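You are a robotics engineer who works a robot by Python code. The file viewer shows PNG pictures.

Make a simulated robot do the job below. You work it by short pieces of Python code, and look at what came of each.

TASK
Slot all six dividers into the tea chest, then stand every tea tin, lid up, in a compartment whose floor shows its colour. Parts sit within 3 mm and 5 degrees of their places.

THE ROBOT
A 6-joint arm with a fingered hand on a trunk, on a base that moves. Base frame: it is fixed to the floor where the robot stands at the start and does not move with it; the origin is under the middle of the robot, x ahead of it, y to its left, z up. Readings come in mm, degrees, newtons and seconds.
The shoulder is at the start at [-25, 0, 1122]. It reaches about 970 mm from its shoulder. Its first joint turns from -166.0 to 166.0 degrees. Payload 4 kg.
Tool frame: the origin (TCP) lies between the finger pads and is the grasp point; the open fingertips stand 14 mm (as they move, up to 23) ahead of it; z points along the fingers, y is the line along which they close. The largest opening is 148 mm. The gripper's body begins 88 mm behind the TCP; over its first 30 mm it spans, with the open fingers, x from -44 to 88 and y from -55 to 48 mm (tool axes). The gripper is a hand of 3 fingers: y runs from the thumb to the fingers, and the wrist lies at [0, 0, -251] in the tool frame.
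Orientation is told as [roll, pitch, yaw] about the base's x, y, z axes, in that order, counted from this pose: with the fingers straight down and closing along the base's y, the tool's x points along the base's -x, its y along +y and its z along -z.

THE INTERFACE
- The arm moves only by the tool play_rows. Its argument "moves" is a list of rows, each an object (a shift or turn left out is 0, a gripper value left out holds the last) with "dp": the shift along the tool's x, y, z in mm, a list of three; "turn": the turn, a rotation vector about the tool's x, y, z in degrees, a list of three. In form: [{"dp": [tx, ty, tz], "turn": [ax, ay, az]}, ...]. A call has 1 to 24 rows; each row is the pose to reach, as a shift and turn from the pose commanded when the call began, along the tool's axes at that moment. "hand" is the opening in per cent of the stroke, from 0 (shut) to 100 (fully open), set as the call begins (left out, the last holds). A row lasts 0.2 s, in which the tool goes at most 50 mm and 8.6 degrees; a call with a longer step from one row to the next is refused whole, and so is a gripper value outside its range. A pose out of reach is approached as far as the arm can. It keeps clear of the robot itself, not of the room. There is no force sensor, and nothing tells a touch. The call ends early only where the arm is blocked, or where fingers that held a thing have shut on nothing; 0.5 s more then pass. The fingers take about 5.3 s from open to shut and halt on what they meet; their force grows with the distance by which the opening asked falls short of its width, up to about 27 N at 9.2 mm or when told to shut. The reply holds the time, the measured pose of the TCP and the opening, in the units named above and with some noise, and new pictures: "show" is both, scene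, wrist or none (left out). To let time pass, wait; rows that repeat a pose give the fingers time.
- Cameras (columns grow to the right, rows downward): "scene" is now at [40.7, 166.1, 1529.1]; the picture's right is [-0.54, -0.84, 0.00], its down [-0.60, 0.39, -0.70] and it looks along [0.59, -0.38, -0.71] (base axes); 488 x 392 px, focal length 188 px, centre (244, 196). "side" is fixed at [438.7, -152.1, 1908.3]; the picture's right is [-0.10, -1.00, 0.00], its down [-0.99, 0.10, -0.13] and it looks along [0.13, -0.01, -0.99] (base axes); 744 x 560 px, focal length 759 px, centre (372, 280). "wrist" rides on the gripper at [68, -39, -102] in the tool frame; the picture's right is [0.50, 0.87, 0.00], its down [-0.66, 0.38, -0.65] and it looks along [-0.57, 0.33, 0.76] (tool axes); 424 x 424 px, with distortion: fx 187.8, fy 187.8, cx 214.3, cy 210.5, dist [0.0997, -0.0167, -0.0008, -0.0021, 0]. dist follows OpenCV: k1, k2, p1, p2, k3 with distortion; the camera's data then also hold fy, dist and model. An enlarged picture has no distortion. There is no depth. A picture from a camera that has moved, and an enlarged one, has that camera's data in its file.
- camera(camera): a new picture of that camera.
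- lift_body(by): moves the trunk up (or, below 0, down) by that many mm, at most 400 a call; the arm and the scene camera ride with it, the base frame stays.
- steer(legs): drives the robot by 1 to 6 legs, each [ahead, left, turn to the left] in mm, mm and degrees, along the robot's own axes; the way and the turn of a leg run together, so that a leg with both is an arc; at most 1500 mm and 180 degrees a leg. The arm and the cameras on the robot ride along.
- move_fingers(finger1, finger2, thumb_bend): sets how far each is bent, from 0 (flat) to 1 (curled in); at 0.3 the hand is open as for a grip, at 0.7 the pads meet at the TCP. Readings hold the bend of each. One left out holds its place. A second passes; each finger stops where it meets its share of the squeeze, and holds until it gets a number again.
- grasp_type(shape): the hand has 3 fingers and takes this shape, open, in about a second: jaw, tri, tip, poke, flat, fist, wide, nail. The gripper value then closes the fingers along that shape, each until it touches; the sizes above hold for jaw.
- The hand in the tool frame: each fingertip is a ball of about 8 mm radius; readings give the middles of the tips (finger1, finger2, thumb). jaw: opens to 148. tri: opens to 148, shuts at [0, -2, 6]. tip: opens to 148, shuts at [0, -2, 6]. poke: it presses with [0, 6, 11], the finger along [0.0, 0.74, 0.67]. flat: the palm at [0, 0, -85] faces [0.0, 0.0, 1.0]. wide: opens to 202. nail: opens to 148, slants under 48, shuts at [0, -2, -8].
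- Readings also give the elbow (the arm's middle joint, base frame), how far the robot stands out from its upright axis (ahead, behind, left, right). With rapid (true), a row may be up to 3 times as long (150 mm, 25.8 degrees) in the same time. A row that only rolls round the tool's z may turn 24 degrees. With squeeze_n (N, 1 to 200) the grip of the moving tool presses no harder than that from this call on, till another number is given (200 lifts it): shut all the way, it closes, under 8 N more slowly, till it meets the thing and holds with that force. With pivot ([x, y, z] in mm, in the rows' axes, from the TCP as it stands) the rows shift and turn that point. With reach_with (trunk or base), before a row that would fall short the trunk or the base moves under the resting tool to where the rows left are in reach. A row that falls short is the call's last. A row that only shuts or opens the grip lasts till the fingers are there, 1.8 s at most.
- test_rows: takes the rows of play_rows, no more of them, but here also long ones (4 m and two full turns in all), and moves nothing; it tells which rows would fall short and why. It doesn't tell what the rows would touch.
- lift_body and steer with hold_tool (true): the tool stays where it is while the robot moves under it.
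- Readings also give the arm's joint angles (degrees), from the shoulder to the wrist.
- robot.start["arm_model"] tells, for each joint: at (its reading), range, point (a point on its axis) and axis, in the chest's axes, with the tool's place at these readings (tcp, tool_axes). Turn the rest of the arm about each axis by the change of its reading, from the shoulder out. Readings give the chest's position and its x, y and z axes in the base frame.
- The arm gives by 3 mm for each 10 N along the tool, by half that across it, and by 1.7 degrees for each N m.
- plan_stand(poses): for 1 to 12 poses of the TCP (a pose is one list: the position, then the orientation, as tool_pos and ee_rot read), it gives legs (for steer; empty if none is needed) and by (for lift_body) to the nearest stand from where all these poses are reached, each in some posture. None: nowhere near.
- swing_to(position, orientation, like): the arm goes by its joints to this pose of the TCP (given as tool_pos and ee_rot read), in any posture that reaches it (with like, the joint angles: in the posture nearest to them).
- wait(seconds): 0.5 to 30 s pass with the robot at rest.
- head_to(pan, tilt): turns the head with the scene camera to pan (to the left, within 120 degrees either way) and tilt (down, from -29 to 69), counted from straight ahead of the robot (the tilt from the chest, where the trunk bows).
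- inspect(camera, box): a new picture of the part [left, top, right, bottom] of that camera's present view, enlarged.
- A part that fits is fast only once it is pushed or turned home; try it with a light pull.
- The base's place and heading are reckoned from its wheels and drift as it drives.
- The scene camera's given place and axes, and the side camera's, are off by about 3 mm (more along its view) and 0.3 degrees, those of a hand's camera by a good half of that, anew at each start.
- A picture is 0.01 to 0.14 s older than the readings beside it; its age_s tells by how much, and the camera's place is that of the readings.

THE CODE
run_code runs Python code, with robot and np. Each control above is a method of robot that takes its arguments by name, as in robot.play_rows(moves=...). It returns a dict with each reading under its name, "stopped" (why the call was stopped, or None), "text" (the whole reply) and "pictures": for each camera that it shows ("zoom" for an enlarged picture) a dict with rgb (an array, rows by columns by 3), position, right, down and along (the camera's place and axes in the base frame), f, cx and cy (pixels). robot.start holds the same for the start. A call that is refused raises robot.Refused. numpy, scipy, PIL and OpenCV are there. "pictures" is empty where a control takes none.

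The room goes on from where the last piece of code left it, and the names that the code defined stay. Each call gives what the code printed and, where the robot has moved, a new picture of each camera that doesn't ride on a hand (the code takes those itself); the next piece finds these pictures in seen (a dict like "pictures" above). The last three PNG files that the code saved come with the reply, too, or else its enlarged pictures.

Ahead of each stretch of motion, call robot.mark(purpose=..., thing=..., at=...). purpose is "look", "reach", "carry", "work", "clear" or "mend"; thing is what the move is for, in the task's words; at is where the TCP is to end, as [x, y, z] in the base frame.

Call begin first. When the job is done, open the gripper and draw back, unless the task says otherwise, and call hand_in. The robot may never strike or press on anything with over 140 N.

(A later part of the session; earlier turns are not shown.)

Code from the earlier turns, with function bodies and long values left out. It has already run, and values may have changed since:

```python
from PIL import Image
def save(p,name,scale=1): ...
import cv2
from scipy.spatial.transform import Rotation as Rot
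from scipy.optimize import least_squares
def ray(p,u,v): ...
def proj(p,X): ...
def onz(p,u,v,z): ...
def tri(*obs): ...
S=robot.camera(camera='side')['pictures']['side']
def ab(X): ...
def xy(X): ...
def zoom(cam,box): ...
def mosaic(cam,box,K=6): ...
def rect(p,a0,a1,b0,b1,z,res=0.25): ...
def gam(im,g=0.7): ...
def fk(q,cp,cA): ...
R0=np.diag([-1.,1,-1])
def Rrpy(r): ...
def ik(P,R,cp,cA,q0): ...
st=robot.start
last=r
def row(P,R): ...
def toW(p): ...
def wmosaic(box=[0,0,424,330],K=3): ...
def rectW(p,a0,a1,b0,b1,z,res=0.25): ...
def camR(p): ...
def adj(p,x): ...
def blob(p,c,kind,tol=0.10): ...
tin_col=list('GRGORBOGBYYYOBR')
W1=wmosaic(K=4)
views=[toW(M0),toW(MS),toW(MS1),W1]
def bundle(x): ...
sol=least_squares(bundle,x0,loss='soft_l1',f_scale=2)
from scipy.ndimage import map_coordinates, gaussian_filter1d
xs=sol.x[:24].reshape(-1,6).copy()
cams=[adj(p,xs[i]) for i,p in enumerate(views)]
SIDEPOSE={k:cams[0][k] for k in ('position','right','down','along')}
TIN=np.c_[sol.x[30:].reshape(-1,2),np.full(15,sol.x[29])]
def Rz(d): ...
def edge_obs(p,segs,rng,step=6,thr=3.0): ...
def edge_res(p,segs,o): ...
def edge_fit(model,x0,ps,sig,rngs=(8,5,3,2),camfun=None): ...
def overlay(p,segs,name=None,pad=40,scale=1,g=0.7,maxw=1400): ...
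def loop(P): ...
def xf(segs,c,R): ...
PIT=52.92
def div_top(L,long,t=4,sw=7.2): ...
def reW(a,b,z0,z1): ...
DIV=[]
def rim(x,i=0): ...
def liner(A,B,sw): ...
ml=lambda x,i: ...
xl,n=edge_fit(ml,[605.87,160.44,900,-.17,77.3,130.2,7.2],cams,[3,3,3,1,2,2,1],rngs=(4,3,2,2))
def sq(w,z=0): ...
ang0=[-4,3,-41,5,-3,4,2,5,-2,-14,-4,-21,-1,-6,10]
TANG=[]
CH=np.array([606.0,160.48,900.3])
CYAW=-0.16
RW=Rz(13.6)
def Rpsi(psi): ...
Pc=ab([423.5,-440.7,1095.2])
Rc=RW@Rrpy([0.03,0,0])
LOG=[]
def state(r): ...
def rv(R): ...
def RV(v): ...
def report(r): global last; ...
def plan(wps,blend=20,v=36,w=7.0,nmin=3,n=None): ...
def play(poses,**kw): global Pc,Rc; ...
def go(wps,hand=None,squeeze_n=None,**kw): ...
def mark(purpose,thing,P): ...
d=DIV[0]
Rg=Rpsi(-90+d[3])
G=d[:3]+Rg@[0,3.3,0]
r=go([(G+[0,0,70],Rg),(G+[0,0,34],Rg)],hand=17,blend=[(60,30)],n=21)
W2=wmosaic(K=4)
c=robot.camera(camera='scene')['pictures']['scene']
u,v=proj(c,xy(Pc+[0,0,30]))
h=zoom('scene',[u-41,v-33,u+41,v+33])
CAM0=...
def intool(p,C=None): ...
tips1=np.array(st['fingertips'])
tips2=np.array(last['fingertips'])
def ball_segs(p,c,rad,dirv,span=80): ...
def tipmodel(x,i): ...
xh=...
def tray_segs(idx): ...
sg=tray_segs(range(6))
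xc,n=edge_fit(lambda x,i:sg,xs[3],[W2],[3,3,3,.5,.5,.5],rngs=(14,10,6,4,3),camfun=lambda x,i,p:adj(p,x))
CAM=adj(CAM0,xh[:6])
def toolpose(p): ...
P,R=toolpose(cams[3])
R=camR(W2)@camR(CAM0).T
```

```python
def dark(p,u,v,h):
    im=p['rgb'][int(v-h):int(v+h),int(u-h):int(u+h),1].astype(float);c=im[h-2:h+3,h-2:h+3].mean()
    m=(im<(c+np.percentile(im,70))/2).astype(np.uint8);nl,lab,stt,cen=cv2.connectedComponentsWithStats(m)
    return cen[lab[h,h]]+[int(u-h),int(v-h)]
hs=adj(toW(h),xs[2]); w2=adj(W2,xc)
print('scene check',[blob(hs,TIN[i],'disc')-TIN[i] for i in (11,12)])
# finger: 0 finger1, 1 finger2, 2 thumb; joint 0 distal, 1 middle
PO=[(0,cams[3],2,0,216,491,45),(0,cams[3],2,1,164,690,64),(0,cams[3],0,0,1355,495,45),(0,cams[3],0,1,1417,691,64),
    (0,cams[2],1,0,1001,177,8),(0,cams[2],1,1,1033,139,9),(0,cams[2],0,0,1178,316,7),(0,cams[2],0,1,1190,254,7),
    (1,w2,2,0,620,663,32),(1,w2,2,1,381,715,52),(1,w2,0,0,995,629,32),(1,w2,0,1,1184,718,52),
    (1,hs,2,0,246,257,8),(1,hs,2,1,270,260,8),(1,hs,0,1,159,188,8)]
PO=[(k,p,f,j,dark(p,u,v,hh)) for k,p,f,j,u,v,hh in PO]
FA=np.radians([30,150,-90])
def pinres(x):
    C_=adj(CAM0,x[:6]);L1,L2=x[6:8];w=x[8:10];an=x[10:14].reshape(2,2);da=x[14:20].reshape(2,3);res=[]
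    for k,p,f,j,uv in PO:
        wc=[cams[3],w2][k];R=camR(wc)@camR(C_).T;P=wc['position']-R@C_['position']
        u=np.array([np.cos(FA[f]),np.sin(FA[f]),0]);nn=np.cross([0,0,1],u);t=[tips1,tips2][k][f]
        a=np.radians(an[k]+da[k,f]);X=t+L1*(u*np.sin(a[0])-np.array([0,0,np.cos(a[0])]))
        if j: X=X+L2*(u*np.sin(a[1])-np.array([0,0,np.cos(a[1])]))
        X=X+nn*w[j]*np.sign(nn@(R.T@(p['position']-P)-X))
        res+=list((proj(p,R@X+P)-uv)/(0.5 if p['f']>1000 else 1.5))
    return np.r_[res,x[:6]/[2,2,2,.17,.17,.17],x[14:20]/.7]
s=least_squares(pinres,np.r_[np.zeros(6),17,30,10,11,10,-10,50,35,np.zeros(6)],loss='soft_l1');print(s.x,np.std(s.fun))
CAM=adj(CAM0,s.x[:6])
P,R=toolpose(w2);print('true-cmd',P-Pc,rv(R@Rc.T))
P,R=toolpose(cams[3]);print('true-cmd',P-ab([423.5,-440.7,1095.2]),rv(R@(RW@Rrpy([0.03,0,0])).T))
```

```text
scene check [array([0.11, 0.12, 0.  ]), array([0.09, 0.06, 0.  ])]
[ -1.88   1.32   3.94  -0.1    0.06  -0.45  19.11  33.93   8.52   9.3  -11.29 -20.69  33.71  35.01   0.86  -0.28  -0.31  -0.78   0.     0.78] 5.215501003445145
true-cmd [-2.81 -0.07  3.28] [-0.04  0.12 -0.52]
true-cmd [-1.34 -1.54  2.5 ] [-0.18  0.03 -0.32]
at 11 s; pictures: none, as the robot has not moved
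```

```python
for o,e in zip(PO,s.fun[:30].reshape(-1,2)): print(o[0],o[2],o[3],o[4],e)
print(W2['cx'],W2['cy'],W2['f'])
CAM=CAM0
for k,i1,i2 in [(0,2,6),(0,3,7),(1,8,12),(1,9,13),(1,11,14)]:
    X,e=tri((PO[i1][1],*PO[i1][4]),(PO[i2][1],*PO[i2][4]));P,R=toolpose([cams[3],w2][k]);x=R.T@(X-P);f=PO[i1][2]
    print(k,f,PO[i1][3],'r,lat,z',Rz(-np.degrees(FA[f]))@x,e)
for k,i1 in [(0,4),(0,5)]:
    P,R=toolpose(cams[3]);o,d=ray(PO[i1][1],*PO[i1][4]);M=Rz(-150)@R.T;o=M@(o-P);d=M@d;print(o+d*(np.sign(o[1])*10-o[1])/d[1])
```

```text
0 2 0 [216.21 491.  ] [ 0.85 -0.52]
0 2 1 [162.98 689.42] [-0.23  0.18]
0 0 0 [1353.58  495.65] [-0.06 -0.64]
0 0 1 [1416.73  691.84] [-0.16 -0.79]
0 1 0 [1001.08  177.64] [-1.41 -0.6 ]
0 1 1 [1033.23  139.98] [-0.29  1.5 ]
0 0 0 [1178.48  314.43] [ 0.54 -1.66]
0 0 1 [1189.01  253.16] [ 0.24 -0.77]
1 2 0 [619.87 663.69] [-0.98 -0.52]
1 2 1 [381.57 715.43] [ 2.37 -0.25]
1 0 0 [994.42 628.92] [-26.13  20.42]
1 0 1 [1182.59  719.21] [1.38 0.19]
1 2 0 [245.62 257.6 ] [1.63 0.79]
1 2 1 [269.45 259.21] [ 0.54 -0.42]
1 0 1 [159.03 188.68] [-0.56 -1.97]
791.5117440401506 791.3916109109623 751.2
0 0 0 r,lat,z [ 78.07  -1.35 -10.24] [5.95, 5.95]
0 0 1 r,lat,z [ 67.1    0.37 -42.74] [5.79, 5.79]
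1 2 0 r,lat,z [ 32.72  10.3  -13.99] [0.11, 0.11]
1 2 1 r,lat,z [ 52.87  11.07 -41.33] [0.11, 0.11]
1 0 1 r,lat,z [ 50.83 -13.17 -42.96] [0.2, 0.2]
[ 75.67 -10.   -18.8 ]
[ 64.14 -10.   -50.19]
at 11 s; pictures: none, as the robot has not moved
```

```python
def pinres(x):
    C_=adj(CAM0,x[:6]);L1,L2=x[6:8];w=x[8:10];an=x[10:22].reshape(2,3,2);res=[]
    for k,p,f,j,uv in PO:
        wc=[cams[3],w2][k];R=camR(wc)@camR(C_).T;P=wc['position']-R@C_['position']
        u=np.array([np.cos(FA[f]),np.sin(FA[f]),0]);nn=np.cross([0,0,1],u);t=[tips1,tips2][k][f]
        a=np.radians(an[k,f]);X=t+L1*(u*np.sin(a[0])-np.array([0,0,np.cos(a[0])]))
        if j: X=X+L2*(u*np.sin(a[1])-np.array([0,0,np.cos(a[1])]))
        X=X+nn*w[j]*np.sign(nn@(R.T@(p['position']-P)-X))
        res+=list((proj(p,R@X+P)-uv)/(0.5 if p['f']>1000 else 1.0))
    return np.r_[res,x[:6]/[2,2,2,.12,.12,.12],(an[1,1]-an[1,0])/1]
s=least_squares(pinres,np.r_[np.zeros(6),19,33,9,10,[-11,-20]*3,[48,30]*2,34,35],loss='soft_l1');print(s.x,np.std(s.fun),s.fun)
print(np.sqrt(np.diag(np.linalg.inv(s.jac.T@s.jac)))[:10])
CAM=adj(CAM0,s.x[:6])
P,R=toolpose(w2);print('true-cmd',P-Pc,rv(R@Rc.T))
P,R=toolpose(cams[3]);print('true-cmd',P-ab([423.5,-440.7,1095.2]),rv(R@(RW@Rrpy([0.03,0,0])).T))
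```

```text
[ -2.31   1.15   0.45   0.05   0.28  -0.25  22.17  34.33   8.35   9.37  -9.86 -19.99 -11.56 -19.51  -7.96 -21.43  46.3   21.88  46.3   21.88  30.45  35.94] 0.8114887990539157 [ 0.06 -0.37 -0.06  0.43  0.09  0.15  0.02 -0.39 -0.21  0.8  -0.46  0.89  0.56 -0.55 -0.01 -1.17 -0.44  0.65  0.56 -0.66 -0.54 -1.11  0.17  0.32  1.57  0.01
  0.46 -0.37 -0.21 -1.76 -1.15  0.57  0.23  0.44  2.34 -2.12  0.    0.  ]
[0.32 0.21 0.72 0.12 0.18 0.1  0.67 0.34 0.2  0.21]
true-cmd [-2.14  0.08  0.15] [-0.27 -0.04 -0.33]
true-cmd [-1.65 -0.94 -0.63] [ 0.02 -0.16 -0.13]
at 11 s; pictures: none, as the robot has not moved
```

```python
CAM=adj(CAM0,np.array([-2.3,1.1,0.4,0.03,0.22,-0.15]))
HE=[(ab([423.5,-440.7,1095.2])+[-2,0,0],RW@Rrpy([0.03,0,0]),{k:cams[3][k] for k in CAM0}),(Pc+[-2,0,0],Rc.copy(),{k:w2[k] for k in CAM0})]
Pc=Pc+[-2,0,0]
def bend(r): return float(0.3+0.4*(82-r)/74)
def fingers(r1,r2,rt):
    k={n:bend(v) for n,v in (('finger1',r1),('finger2',r2),('thumb_bend',rt)) if v is not None}
    r=robot.move_fingers(**k);report(r);return r
G=d[:3]+Rg@[0,1.5,0]+[0,0,-3]
mark('reach','long divider',G)
go([(G,Rg)],squeeze_n=14,v=20)
r=fingers(16,16,6)
W3=wmosaic(K=4);save(W3,'a.png')
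```

```text
Traceback (most recent call last):
  File "code18", line 11, in <module>
    go([(G,Rg)],squeeze_n=14,v=20)
    ~~^^^^^^^^^^^^^^^^^^^^^^^^^^^^
  File "code13", line 42, in go
    return play(plan(wps,**kw),**k)
  File "code13", line 34, in play
    r=robot.play_rows(moves=[row(P,R) for P,R in poses],**kw)
Refused: row 3 steps farther than a row can; nothing moved
at 11 s; pictures: scene, side
```

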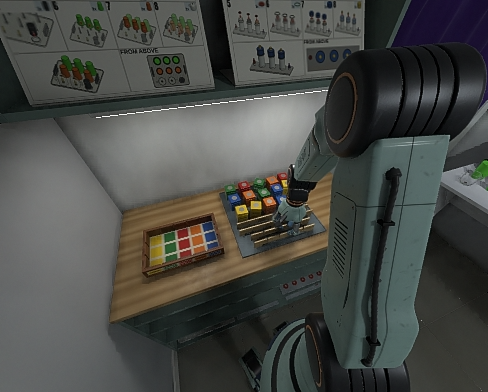

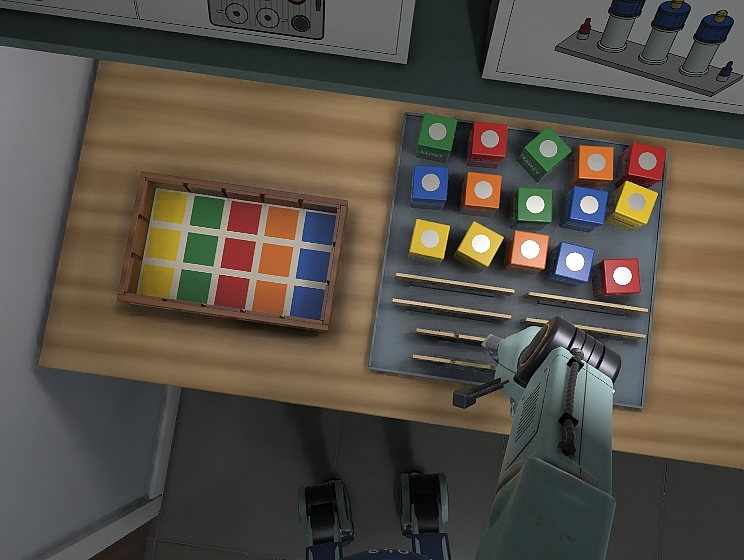

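```python
def play(poses,**kw):
    global Pc,Rc
    for P,R in poses:
        assert 400<P[0]<850 and -430<P[1]<310 and 890<P[2]<1100 and R[2,2]<-.95,(P,R)
        assert P[0]<600 or P[2]<1030
    r=robot.play_rows(moves=[row(P,R) for P,R in poses],**kw)
    Pc,Rc=np.array(poses[-1][0],float),poses[-1][1].copy();report(r)
    if r['stopped']:
        print(r['text']);raise RuntimeError('stopped')
    return r
Rg=Rpsi(-90+DIV[0][3]);G=DIV[0][:3]+Rg@[0,1.5,0]+[0,0,-3];print(G,Pc)
mark('reach','long divider',G)
go([(G,Rg)],squeeze_n=14,v=20)
r=fingers(16,16,6)
W3=wmosaic(K=4);save(W3,'a.png')
```

```text
[ 500.53 -230.53  895.46] [ 500.33 -230.53  932.46]
t 12.4 cmd [ 500.53 -230.53  895.46] meas-cmd [ 2.01  0.24 -0.56] [-0.1  -0.1  -0.15] fk-cmd [ 0.84  0.86 -0.7 ] | open 24.8 [0.63, 0.63, 0.64] [[18.7, 10.0, 5.8], [-17.7, 9.9, 4.9], [-0.5, -20.1, 6.4]] chest [74.7, -136.6, 1126.1] 
t 13.7 cmd [ 500.53 -230.53  895.46] meas-cmd [ 1.6   0.24 -0.06] [-0.1  -0.1  -0.15] fk-cmd [1.05 0.82 0.08] | open 7.1 [0.64, 0.64, 0.7] [[15.0, 10.3, 5.7], [-15.5, 10.0, 7.5], [-0.5, -6.2, 5.9]] chest [74.5, -136.5, 1126.1]
at 14 s; pictures: scene, side, a.png
```

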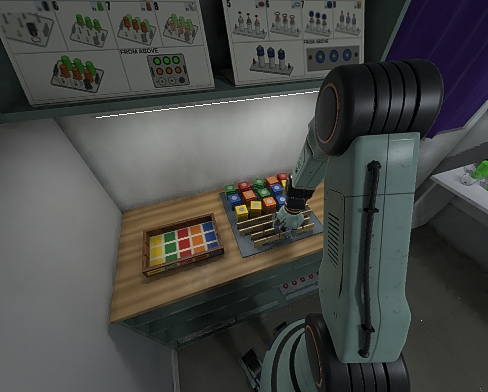

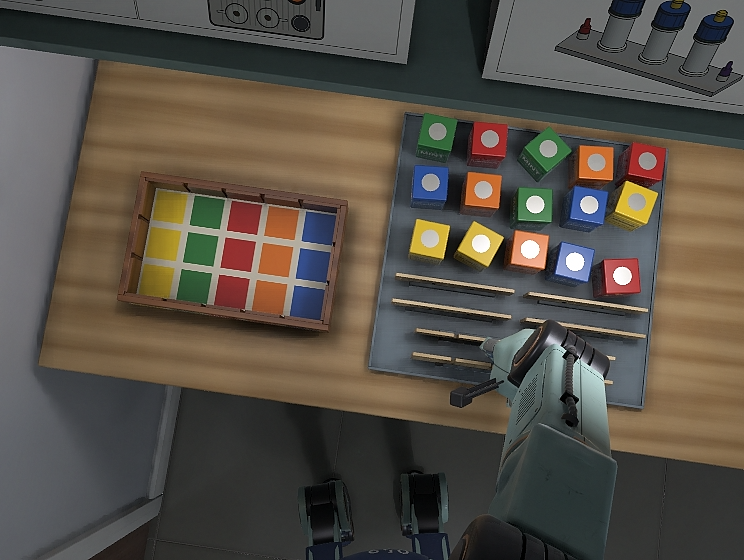

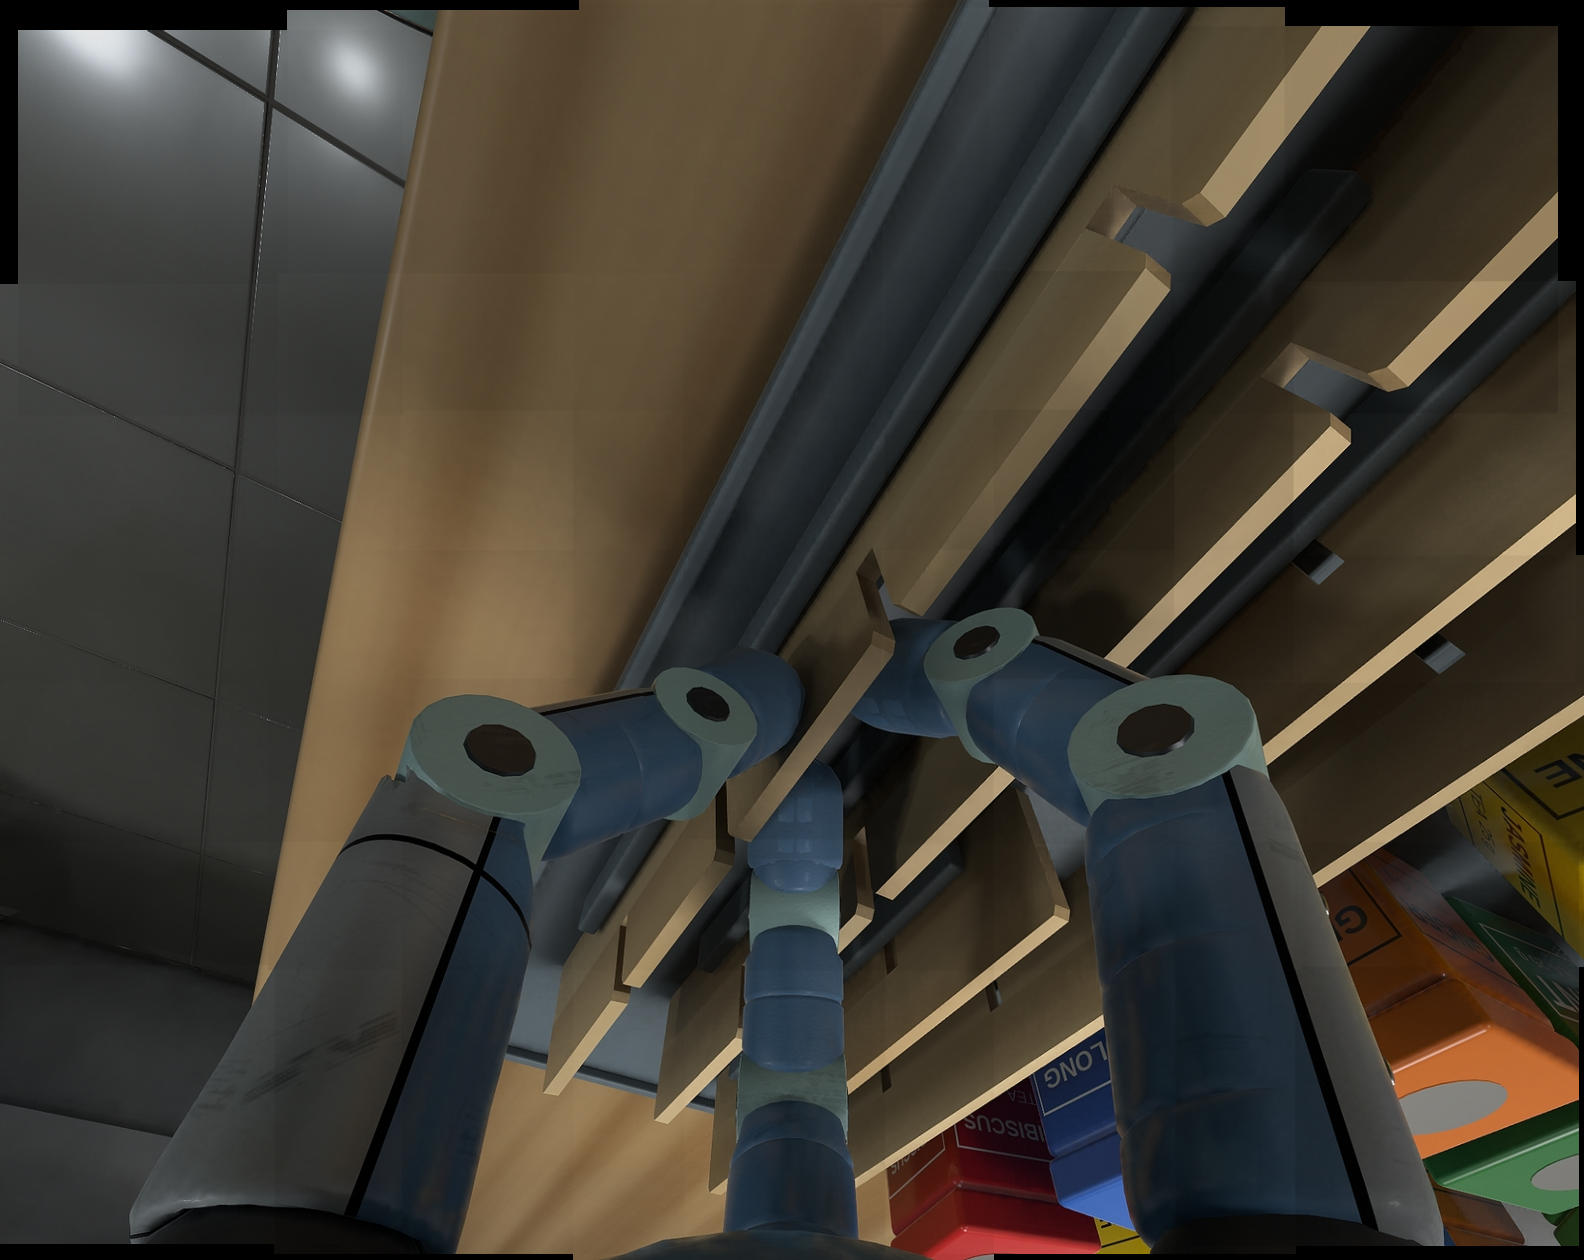

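```python
def profile(long,sw=4.8,dep=20.,ch=1.3,H=40.):
    L=(267.5 if long else 161.55)/2;c=1.25
    top=[(-L,-ch),(-L+c,0)]
    if long:
        for k in (-1.5,-.5,.5,1.5):
            y=k*PIT;top+=[(y-3.63,0),(y-sw/2,-ch),(y-sw/2,-dep),(y+sw/2,-dep),(y+sw/2,-ch),(y+3.63,0)]
    top+=[(L-c,0),(L,-ch),(L,-H+ch),(L-c,-H)]
    if not long:
        for k in (.5,-.5):
            y=k*PIT;top+=[(y+3.63,-H),(y+sw/2,-H+ch),(y+sw/2,-H+dep),(y-sw/2,-H+dep),(y-sw/2,-H+ch),(y-3.63,-H)]
    return np.array(top+[(-L+c,-H),(-L,-H+ch)])
def div_segs(long,cam,zmin=-99,**kw):
    pr=profile(long,**kw);sx=2.02*np.sign(cam[0]);s=[]
    for i in range(len(pr)):
        a,b=pr[i],pr[(i+1)%len(pr)];dd=b-a;nrm=np.array([-dd[1],dd[0]])/np.linalg.norm(dd)
        if max(a[1],b[1])<zmin or np.linalg.norm(dd)<3.2: continue
        a=np.array([a[0],max(a[1],zmin)]);b=np.array([b[0],max(b[1],zmin)])
        k=int(np.ceil(np.linalg.norm(dd)/55));vv=cam-np.r_[0,(a+b)/2];vis=nrm@vv[1:]/np.linalg.norm(vv)>.25
        for j in range(k):
            a_,b_=a+(b-a)*j/k,a+(b-a)*(j+1)/k
            s.append((np.r_[sx,a_],np.r_[sx,b_]))
            if vis: s.append((np.r_[-sx,a_],np.r_[-sx,b_]))
        if vis and nrm[1]>.9: s+=[(np.r_[sx,a],np.r_[-sx,a]),(np.r_[sx,b],np.r_[-sx,b])]
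    return s
for pp,nm in ((w2,'w2'),(cams[2],'scene')):
  cc=Rz(DIV[0][3]).T@(pp['position']-DIV[0][:3])
  print(nm,edge_fit(lambda x,i:xf(div_segs(1,cc,-27 if nm=='w2' else -99,sw=x[0],dep=x[1],H=x[2]),DIV[0][:3],Rz(DIV[0][3])),[4.8,20,40],[pp],[1,2,2],rngs=(5,3,2)))
def handmask(p,tips,extra=2.5):
    q=intool(p,CAM);m=np.zeros(p['rgb'].shape[:2],np.uint8)
    for f,t in enumerate(np.array(tips)):
        u=np.array([np.cos(FA[f]),np.sin(FA[f]),0]);r_=t@u;k=(82-r_)/62
        a0,a1=np.radians([-10+k*(40 if f==2 else 56),-20+k*(56 if f==2 else 42)])
        J1=t+22*(u*np.sin(a0)-[0,0,np.cos(a0)]);J2=J1+34.3*(u*np.sin(a1)-[0,0,np.cos(a1)]);J3=u*38+[0,0,-95]
        for A,B,ra,rb in ((t,J1,8,10.5),(J1,J2,10.5,12),(J2,J3,12,11)):
            for s_ in np.linspace(0,1,14):
                X=A+(B-A)*s_;rad=ra+(rb-ra)*s_+extra
                pts=X+rad*SPH;pts=pts[(pts-q['position'])@q['along']>5]
                cv2.fillConvexPoly(m,cv2.convexHull(proj(q,pts).astype(np.int32)),1)
    m|=cv2.dilate((p['rgb'].max(2)==0).astype(np.uint8),np.ones((15,15),np.uint8))
    return m
SPH=np.random.default_rng(0).normal(size=(150,3));SPH/=np.linalg.norm(SPH,axis=1)[:,None]
def wcam(p,P,R):
    q=dict(p);q['position']=P+R@CAM['position']
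    for k in ('right','down','along'): q[k]=R@CAM[k]
    return q
def pnp(p,segs,rngs=(14,10,6,4,3),x0=np.zeros(6),keep=True):
    q=wcam(p,Pc,Rc)
    x,n=edge_fit(lambda x,i:segs,x0,[q],[3,3,3,.4,.4,.4],rngs=rngs,camfun=lambda x,i,p:adj(p,x))
    q=adj(q,x);P,R=toolpose(q);print('pnp',n,'true-cmd',P-Pc,rv(R@Rc.T))
    if keep: HE.append((Pc.copy(),Rc.copy(),{k:q[k] for k in CAM0}))
    return q,P,R
def fit_div(ps,long,c,R,zmin=-99,rngs=(20,14,8,5,3,3),sig=(4,4,4,4,6,3)):
    sg=[div_segs(long,R.T@(p['position']-c),zmin) for p in ps]
    x,n=edge_fit(lambda x,i:xf(sg[i],c+x[:3],RV(x[3:])@R),np.zeros(6),ps,sig,rngs=rngs)
    c2,R2=c+x[:3],RV(x[3:])@R;print('div',n,'shift',x)
    return c2,R2,[xf(s,c2,R2) for s in sg]
W3['mask']=handmask(W3,last['fingertips'])
w3,P,R=pnp(W3,tray_segs(range(1,6)))
cD,RD,sg=fit_div([w3],1,DIV[0][:3]+[2,0,0],Rz(DIV[0][3]),-27);print(cD,rv(RD),'in tool',R.T@(cD-P))
q=dict(w3);q['rgb']=(w3['rgb']*(1-.4*w3['mask'][...,None])).astype(np.uint8)
overlay(q,sg[0]+tray_segs(range(1,6)),'a.png')
```

```text
w2 (array([ 4.92, 20.38, 40.  ]), [(310, 303)])
scene (array([ 4.91, 20.69, 37.72]), [(236, 212)])
pnp [(196, 196)] true-cmd [-0.44 -0.56  0.03] [-0.23 -0.01 -0.19]
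div [(304, 289)] shift [ 1.19  0.03 -0.02  0.03  5.73  0.01]
[ 502.22 -230.49  898.44] [ 0.02  5.73 -0.14] in tool [ 0.6   2.13 -2.96]
at 14 s; pictures: a.png
```

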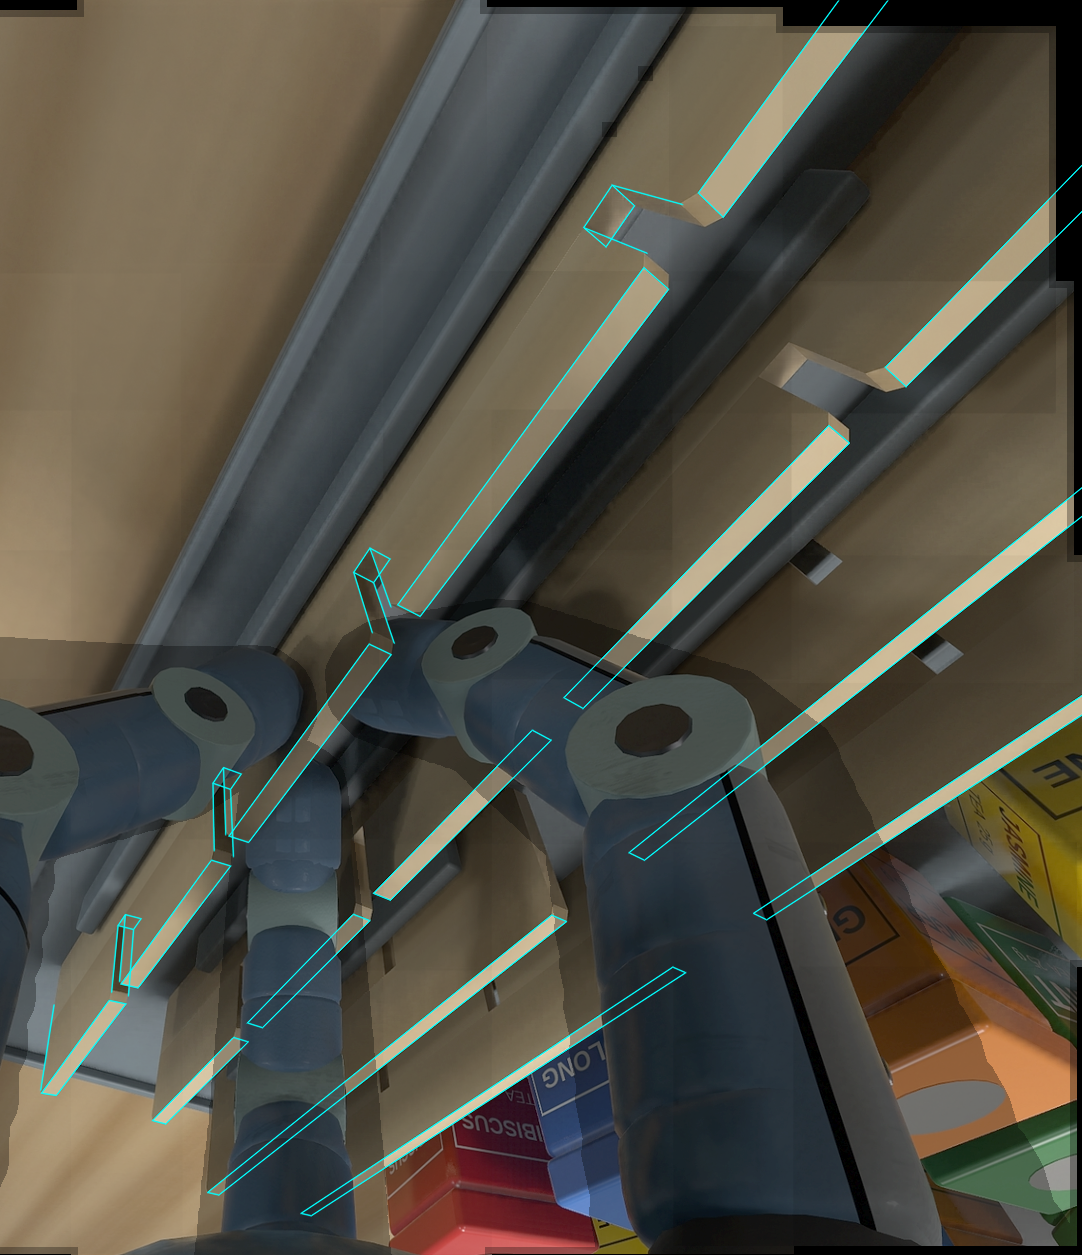

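```python
def chest(i,j,z=0): return CH+Rz(CYAW)@[i*PIT,j*PIT,z]
off=np.array([1.0,0,3.0])   # divider top centre minus commanded TCP
T=chest(.5,0)-off
mark('carry','long divider',T)
play([(Pc+[-1.6,0,0],Rc),(Pc+[-2.8,0,.3],Rc),(Pc+[-2.8,0,2],Rc)]+[(P+[-2.8,0,2],R) for P,R in plan([(Pc+[0,0,78],Rg),(T+[2.8,0,76],Rg),(T+[2.8,0,46],Rg)],blend=[(28,70),(70,25)])])
W4=wmosaic(K=4);save(W4,'a.png')
W4['mask']=handmask(W4,last['fingertips'])
def scene_view(P,hw=41):
    c=robot.camera(camera='scene')['pictures']['scene'];u,v=proj(c,xy(P))
    return adj(toW(zoom('scene',[u-hw,v-hw*.803,u+hw,v+hw*.803])),xs[2])
def side_view(P,hw=62):
    u,v=proj(S,xy(P));p=toW(zoom('side',[u-hw,v-hw*.753,u+hw,v+hw*.753]));p.update(SIDEPOSE);return p
sv=scene_view(chest(0,0),50);save(sv,'b.png',2.5)
```

```text
t 18.3 cmd [631.46 160.41 945.3 ] meas-cmd [ 1.85 -0.71 -0.6 ] [ 0.    0.1  -0.15] fk-cmd [ 2.29  0.55 -0.02] | open 7.0 [0.65, 0.64, 0.7] [[15.2, 9.1, 6.2], [-15.0, 8.6, 7.2], [-0.5, -6.2, 5.9]] chest [74.8, -136.5, 1126.1]
at 18 s; pictures: scene, side, a.png, b.png
```

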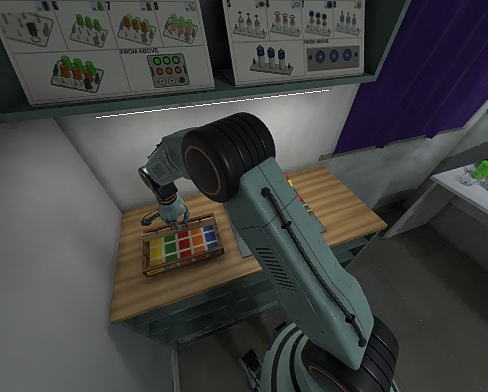

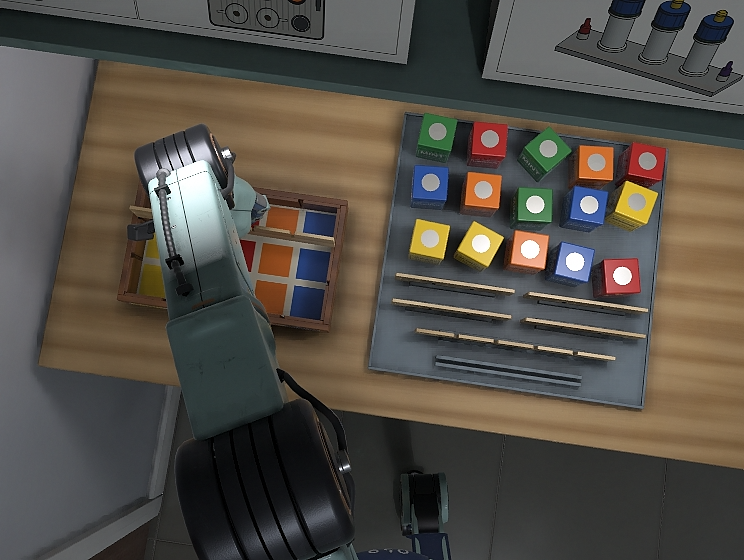

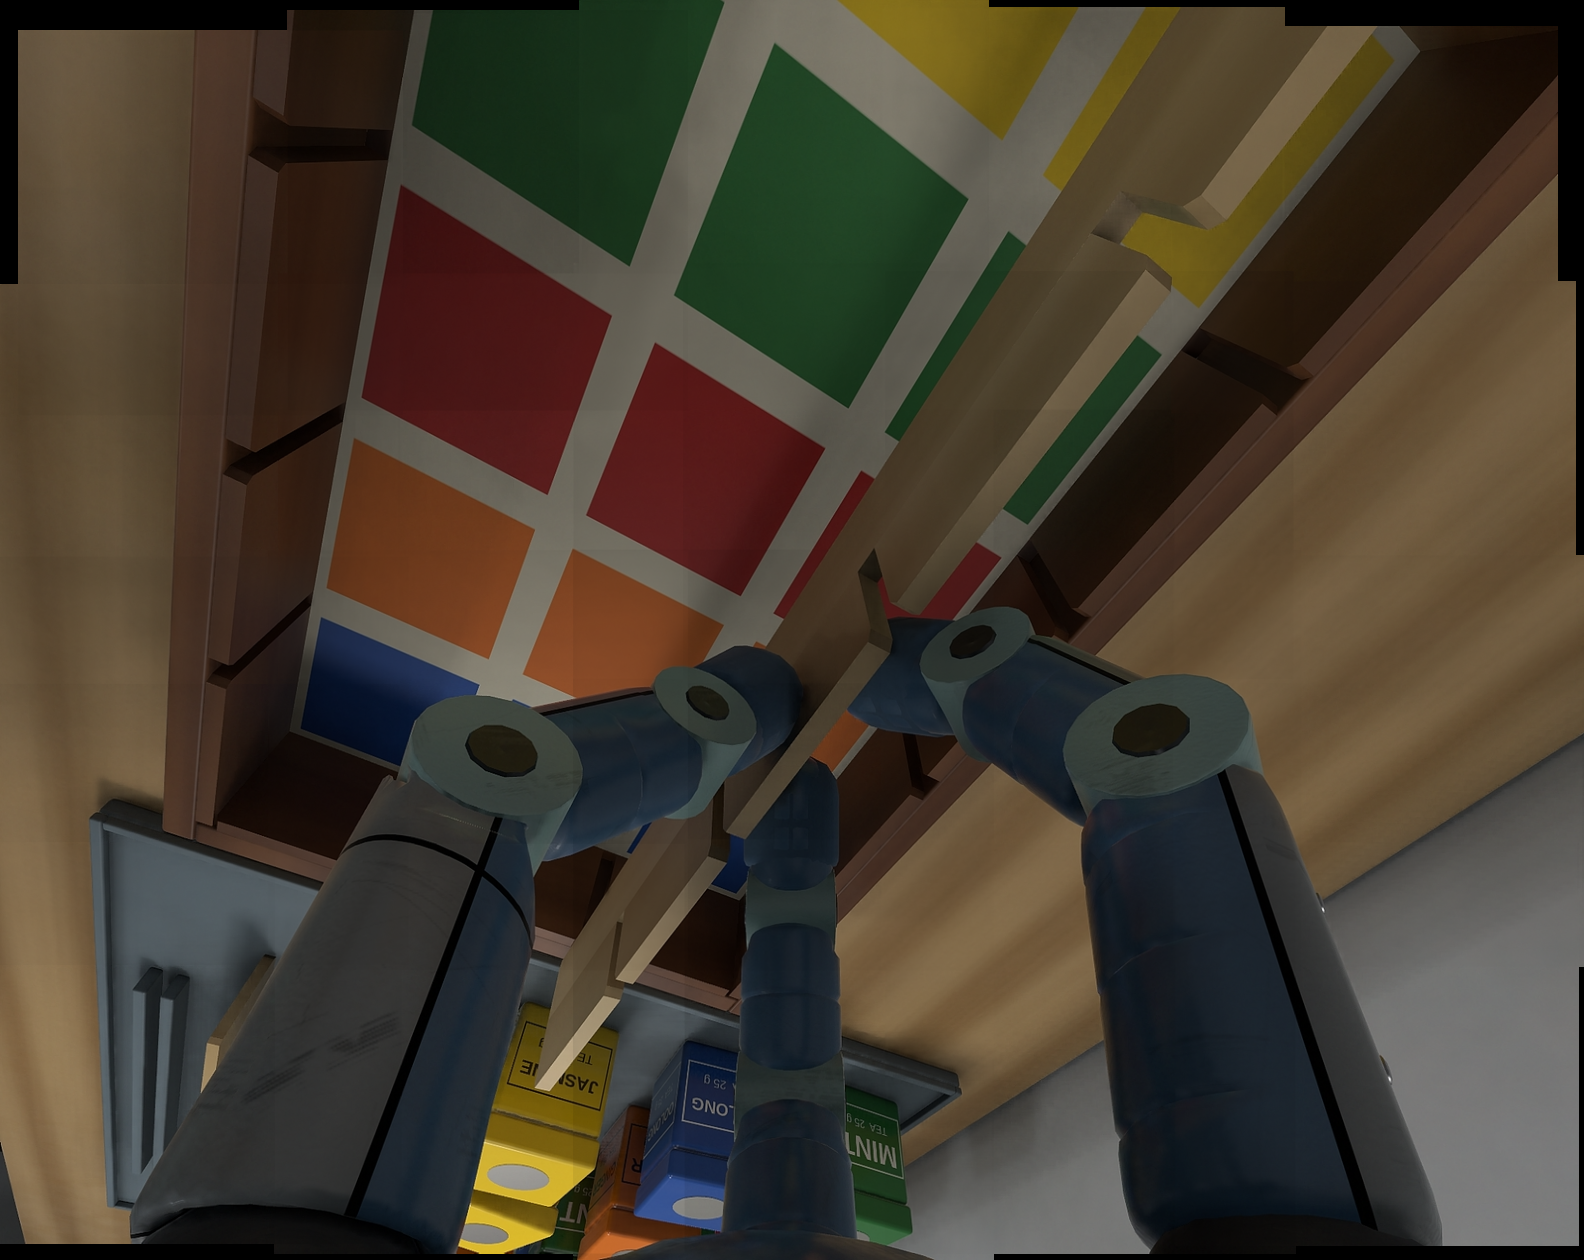

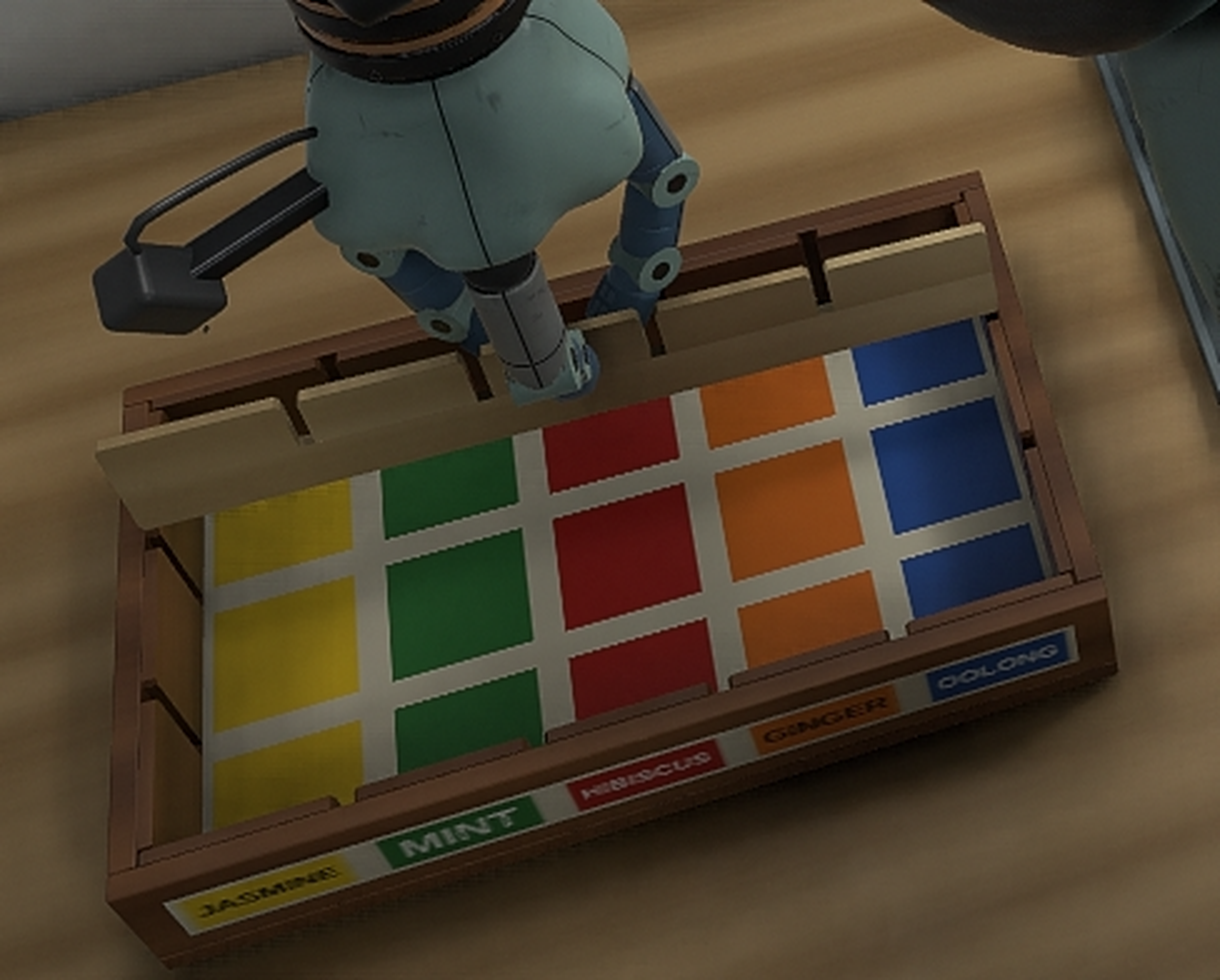

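```python
ZF=860.76
def floor_segs(w=42.95,rows=(-1,0,1),cols=range(-2,3)): return [s for i in rows for j in cols for s in xf(sq(w),np.r_[(chest(i,j)+[-.1,0,0])[:2],ZF],Rz(CYAW))]
def liner_segs(): return xf(liner(77.33,130.37,7.24),CH,Rz(CYAW))
def refit_cam(p,segs,rngs=(5,3,2,2),sig=(.3,.3,.3,.1,.1,.1)):
    x,n=edge_fit(lambda x,i:segs,np.zeros(6),[p],sig,rngs=rngs,camfun=lambda x,i,p:adj(p,x));print('cam',x,n);return adj(p,x)
w4,P,R=pnp(W4,floor_segs()+liner_segs())
sv=refit_cam(sv,floor_segs()+liner_segs())
sd=[side_view(chest(.5,-1.7,25)),side_view(chest(.5,2,25))]
cD,RD,sg=fit_div([w4],1,P+[1.5,.5,3],RV([0,4,0]))
cD,RD,sg=fit_div([w4,sv]+sd,1,cD,RD,rngs=(5,3,2,2))
cc=[RD.T@(p['position']-cD) for p in (w4,sv,sd[0])]
print(edge_fit(lambda x,i:xf(div_segs(1,cc[i],H=x[0]),cD+x[1:4],RV(x[4:])@RD),[39]+[0]*6,[w4,sv,sd[0]],[2]*7,rngs=(5,3,2)))
print('top-target',cD-chest(.5,0),'rot',rv(RD@Rz(CYAW).T))
overlay(w4,sg[0]+floor_segs(),'a.png');overlay(sv,sg[1],'b.png',scale=3);overlay(sd[0],sg[2]+liner_segs(),'c.png',scale=1.5)
```

```text
pnp [(1047, 883)] true-cmd [ 0.7  -1.69 -0.76] [-0.15  0.35 -0.16]
cam [-0.86 -0.1  -0.22  0.01 -0.05 -0.01] [(728, 607)]
div [(376, 348)] shift [-0.15  0.01 -0.36  0.23 -0.57 -0.89]
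div [(367, 336), (226, 201), (202, 194), (72, 46)] shift [ 0.09 -0.05 -0.15 -0.05  0.06 -0.01]
(array([39.78, -0.04, -0.01,  0.07,  0.08,  0.07,  0.04]), [(371, 349), (227, 203), (200, 191)])
top-target [ 1.14 -1.23 46.74] rot [ 0.21  3.49 -0.73]
at 18 s; pictures: a.png, b.png, c.png
```

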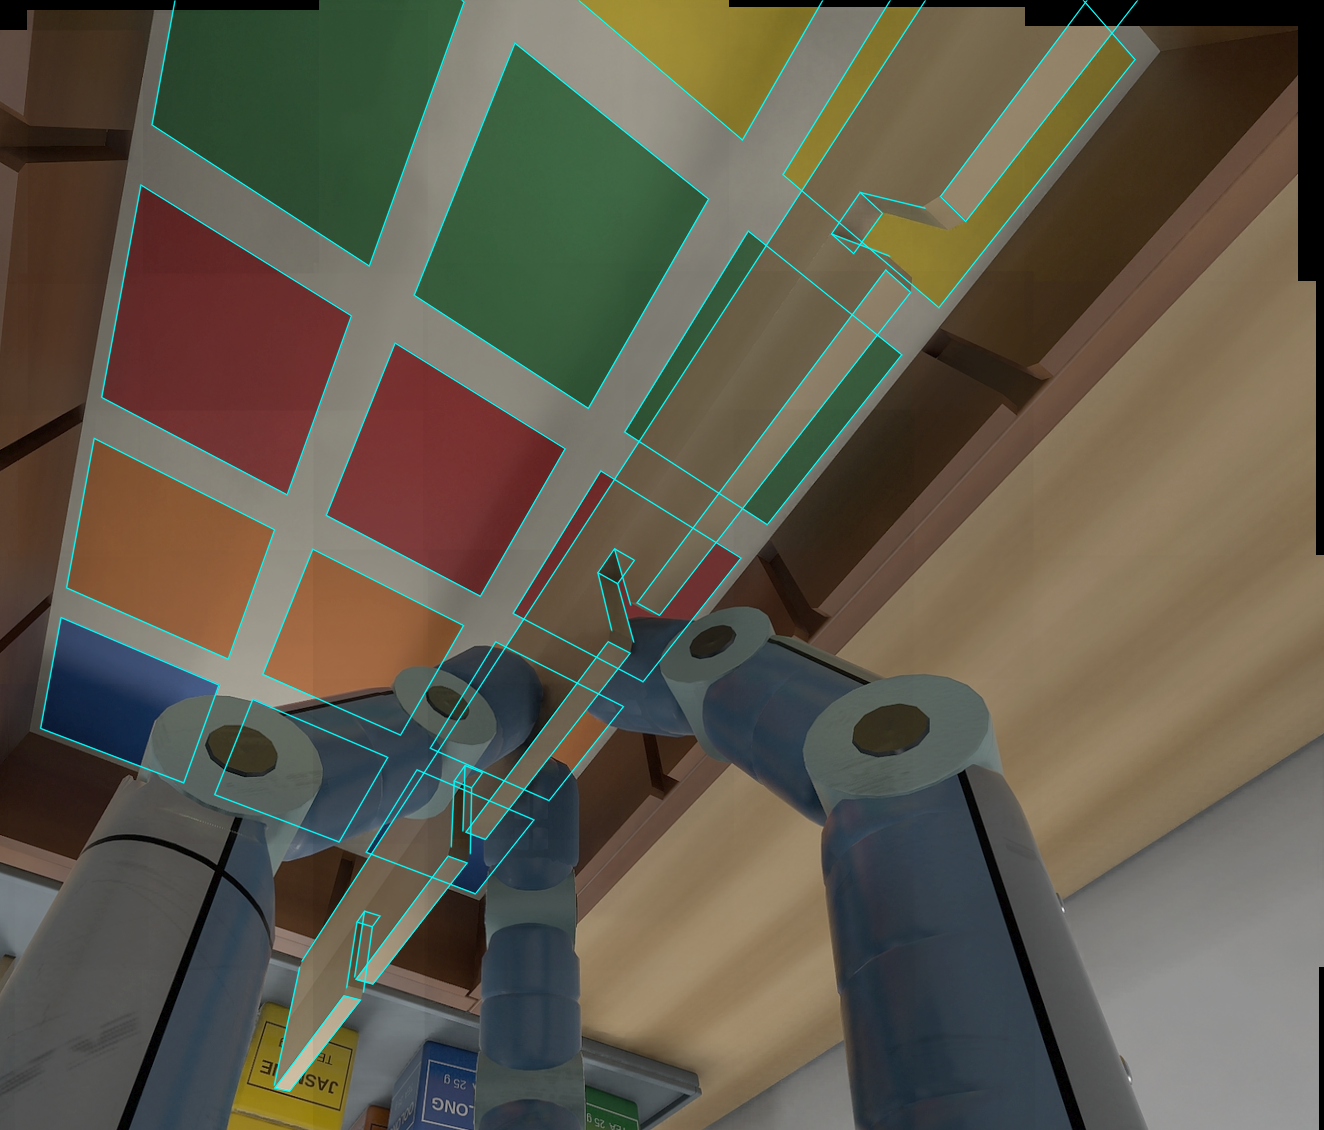

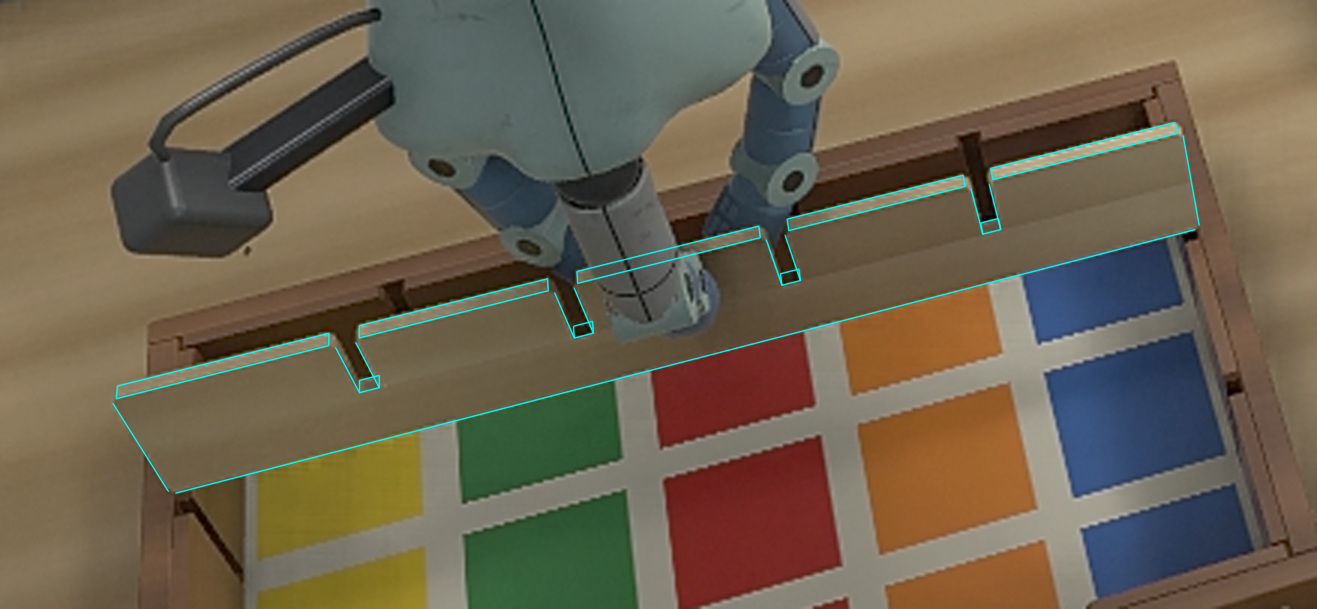

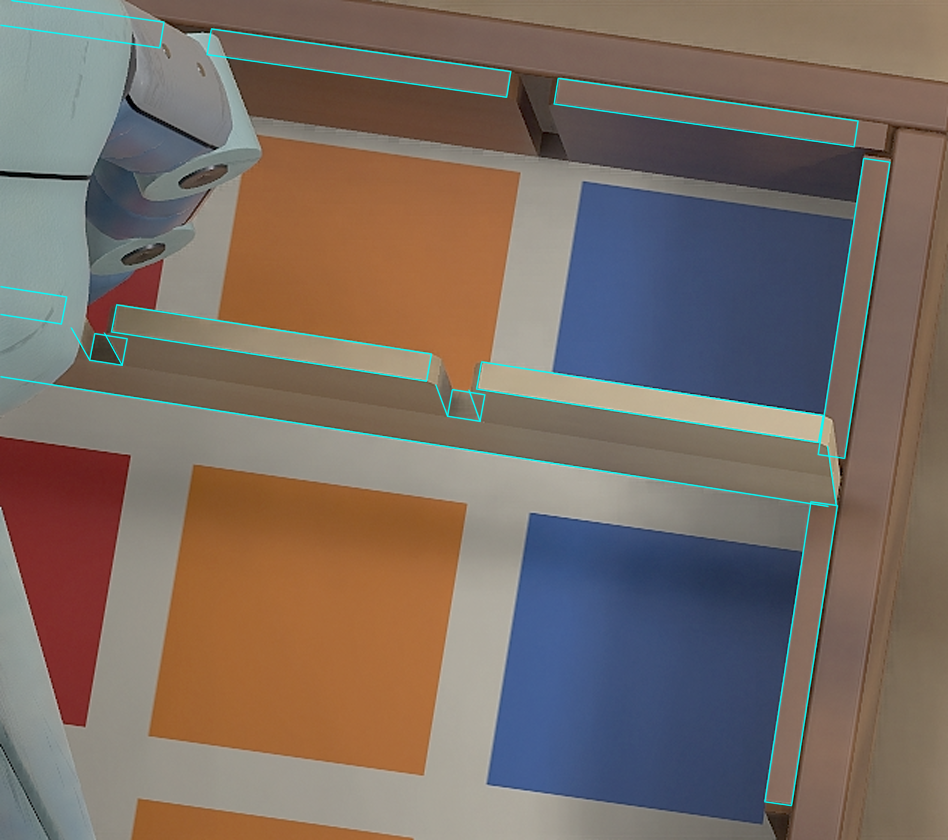

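```python
def aim(c,R,ct,Rt):
    dR=Rt@R.T;return ct+dR@(Pc-c),dR@Rc
def inhand(c,R,P,Rt): return Rt.T@(c-P),Rt.T@R
IH=inhand(cD,RD,P,R)
Pt,Rt=aim(cD,RD,chest(.5,0),Rz(CYAW))
mark('carry','long divider',Pt)
play([(Pt+[0,0,45],RV(.7*rv(Rt@Rc.T))@Rc),(Pt+[0,0,43],Rt),(Pt+[0,0,41.5],Rt)])
def look(segs,K=3,box=[0,0,424,330],**kw):
    W=wmosaic(box,K);W['mask']=handmask(W,last['fingertips']);return pnp(W,segs,**kw)
w,P,R=look(floor_segs()+liner_segs())
cD,RD,sg=fit_div([w],1,P+R@IH[0],R@IH[1],rngs=(8,5,3,2))
print('top-target',cD-chest(.5,0),'rot',rv(RD@Rz(CYAW).T))
```

```text
t 19.1 cmd [630.41 161.6  939.93] meas-cmd [ 1.54 -1.   -0.23] [-0.18 -0.11  0.12] fk-cmd [ 2.25 -0.56  0.14] | open 7.0 [0.65, 0.64, 0.7] [[15.2, 9.1, 6.2], [-15.0, 8.6, 7.2], [-0.5, -6.2, 5.9]] chest [74.8, -136.6, 1126.1] 
pnp [(963, 840)] true-cmd [ 0.37 -2.15 -0.4 ] [-0.2   0.07  0.08]
div [(303, 292)] shift [-0.07  0.02  0.12  0.03 -0.01 -0.  ]
top-target [-0.48 -0.44 41.93] rot [-0.01 -0.28  0.25]
at 19 s; pictures: scene, side, 190_zoom.png, 191_zoom.png, 192_zoom.png
```

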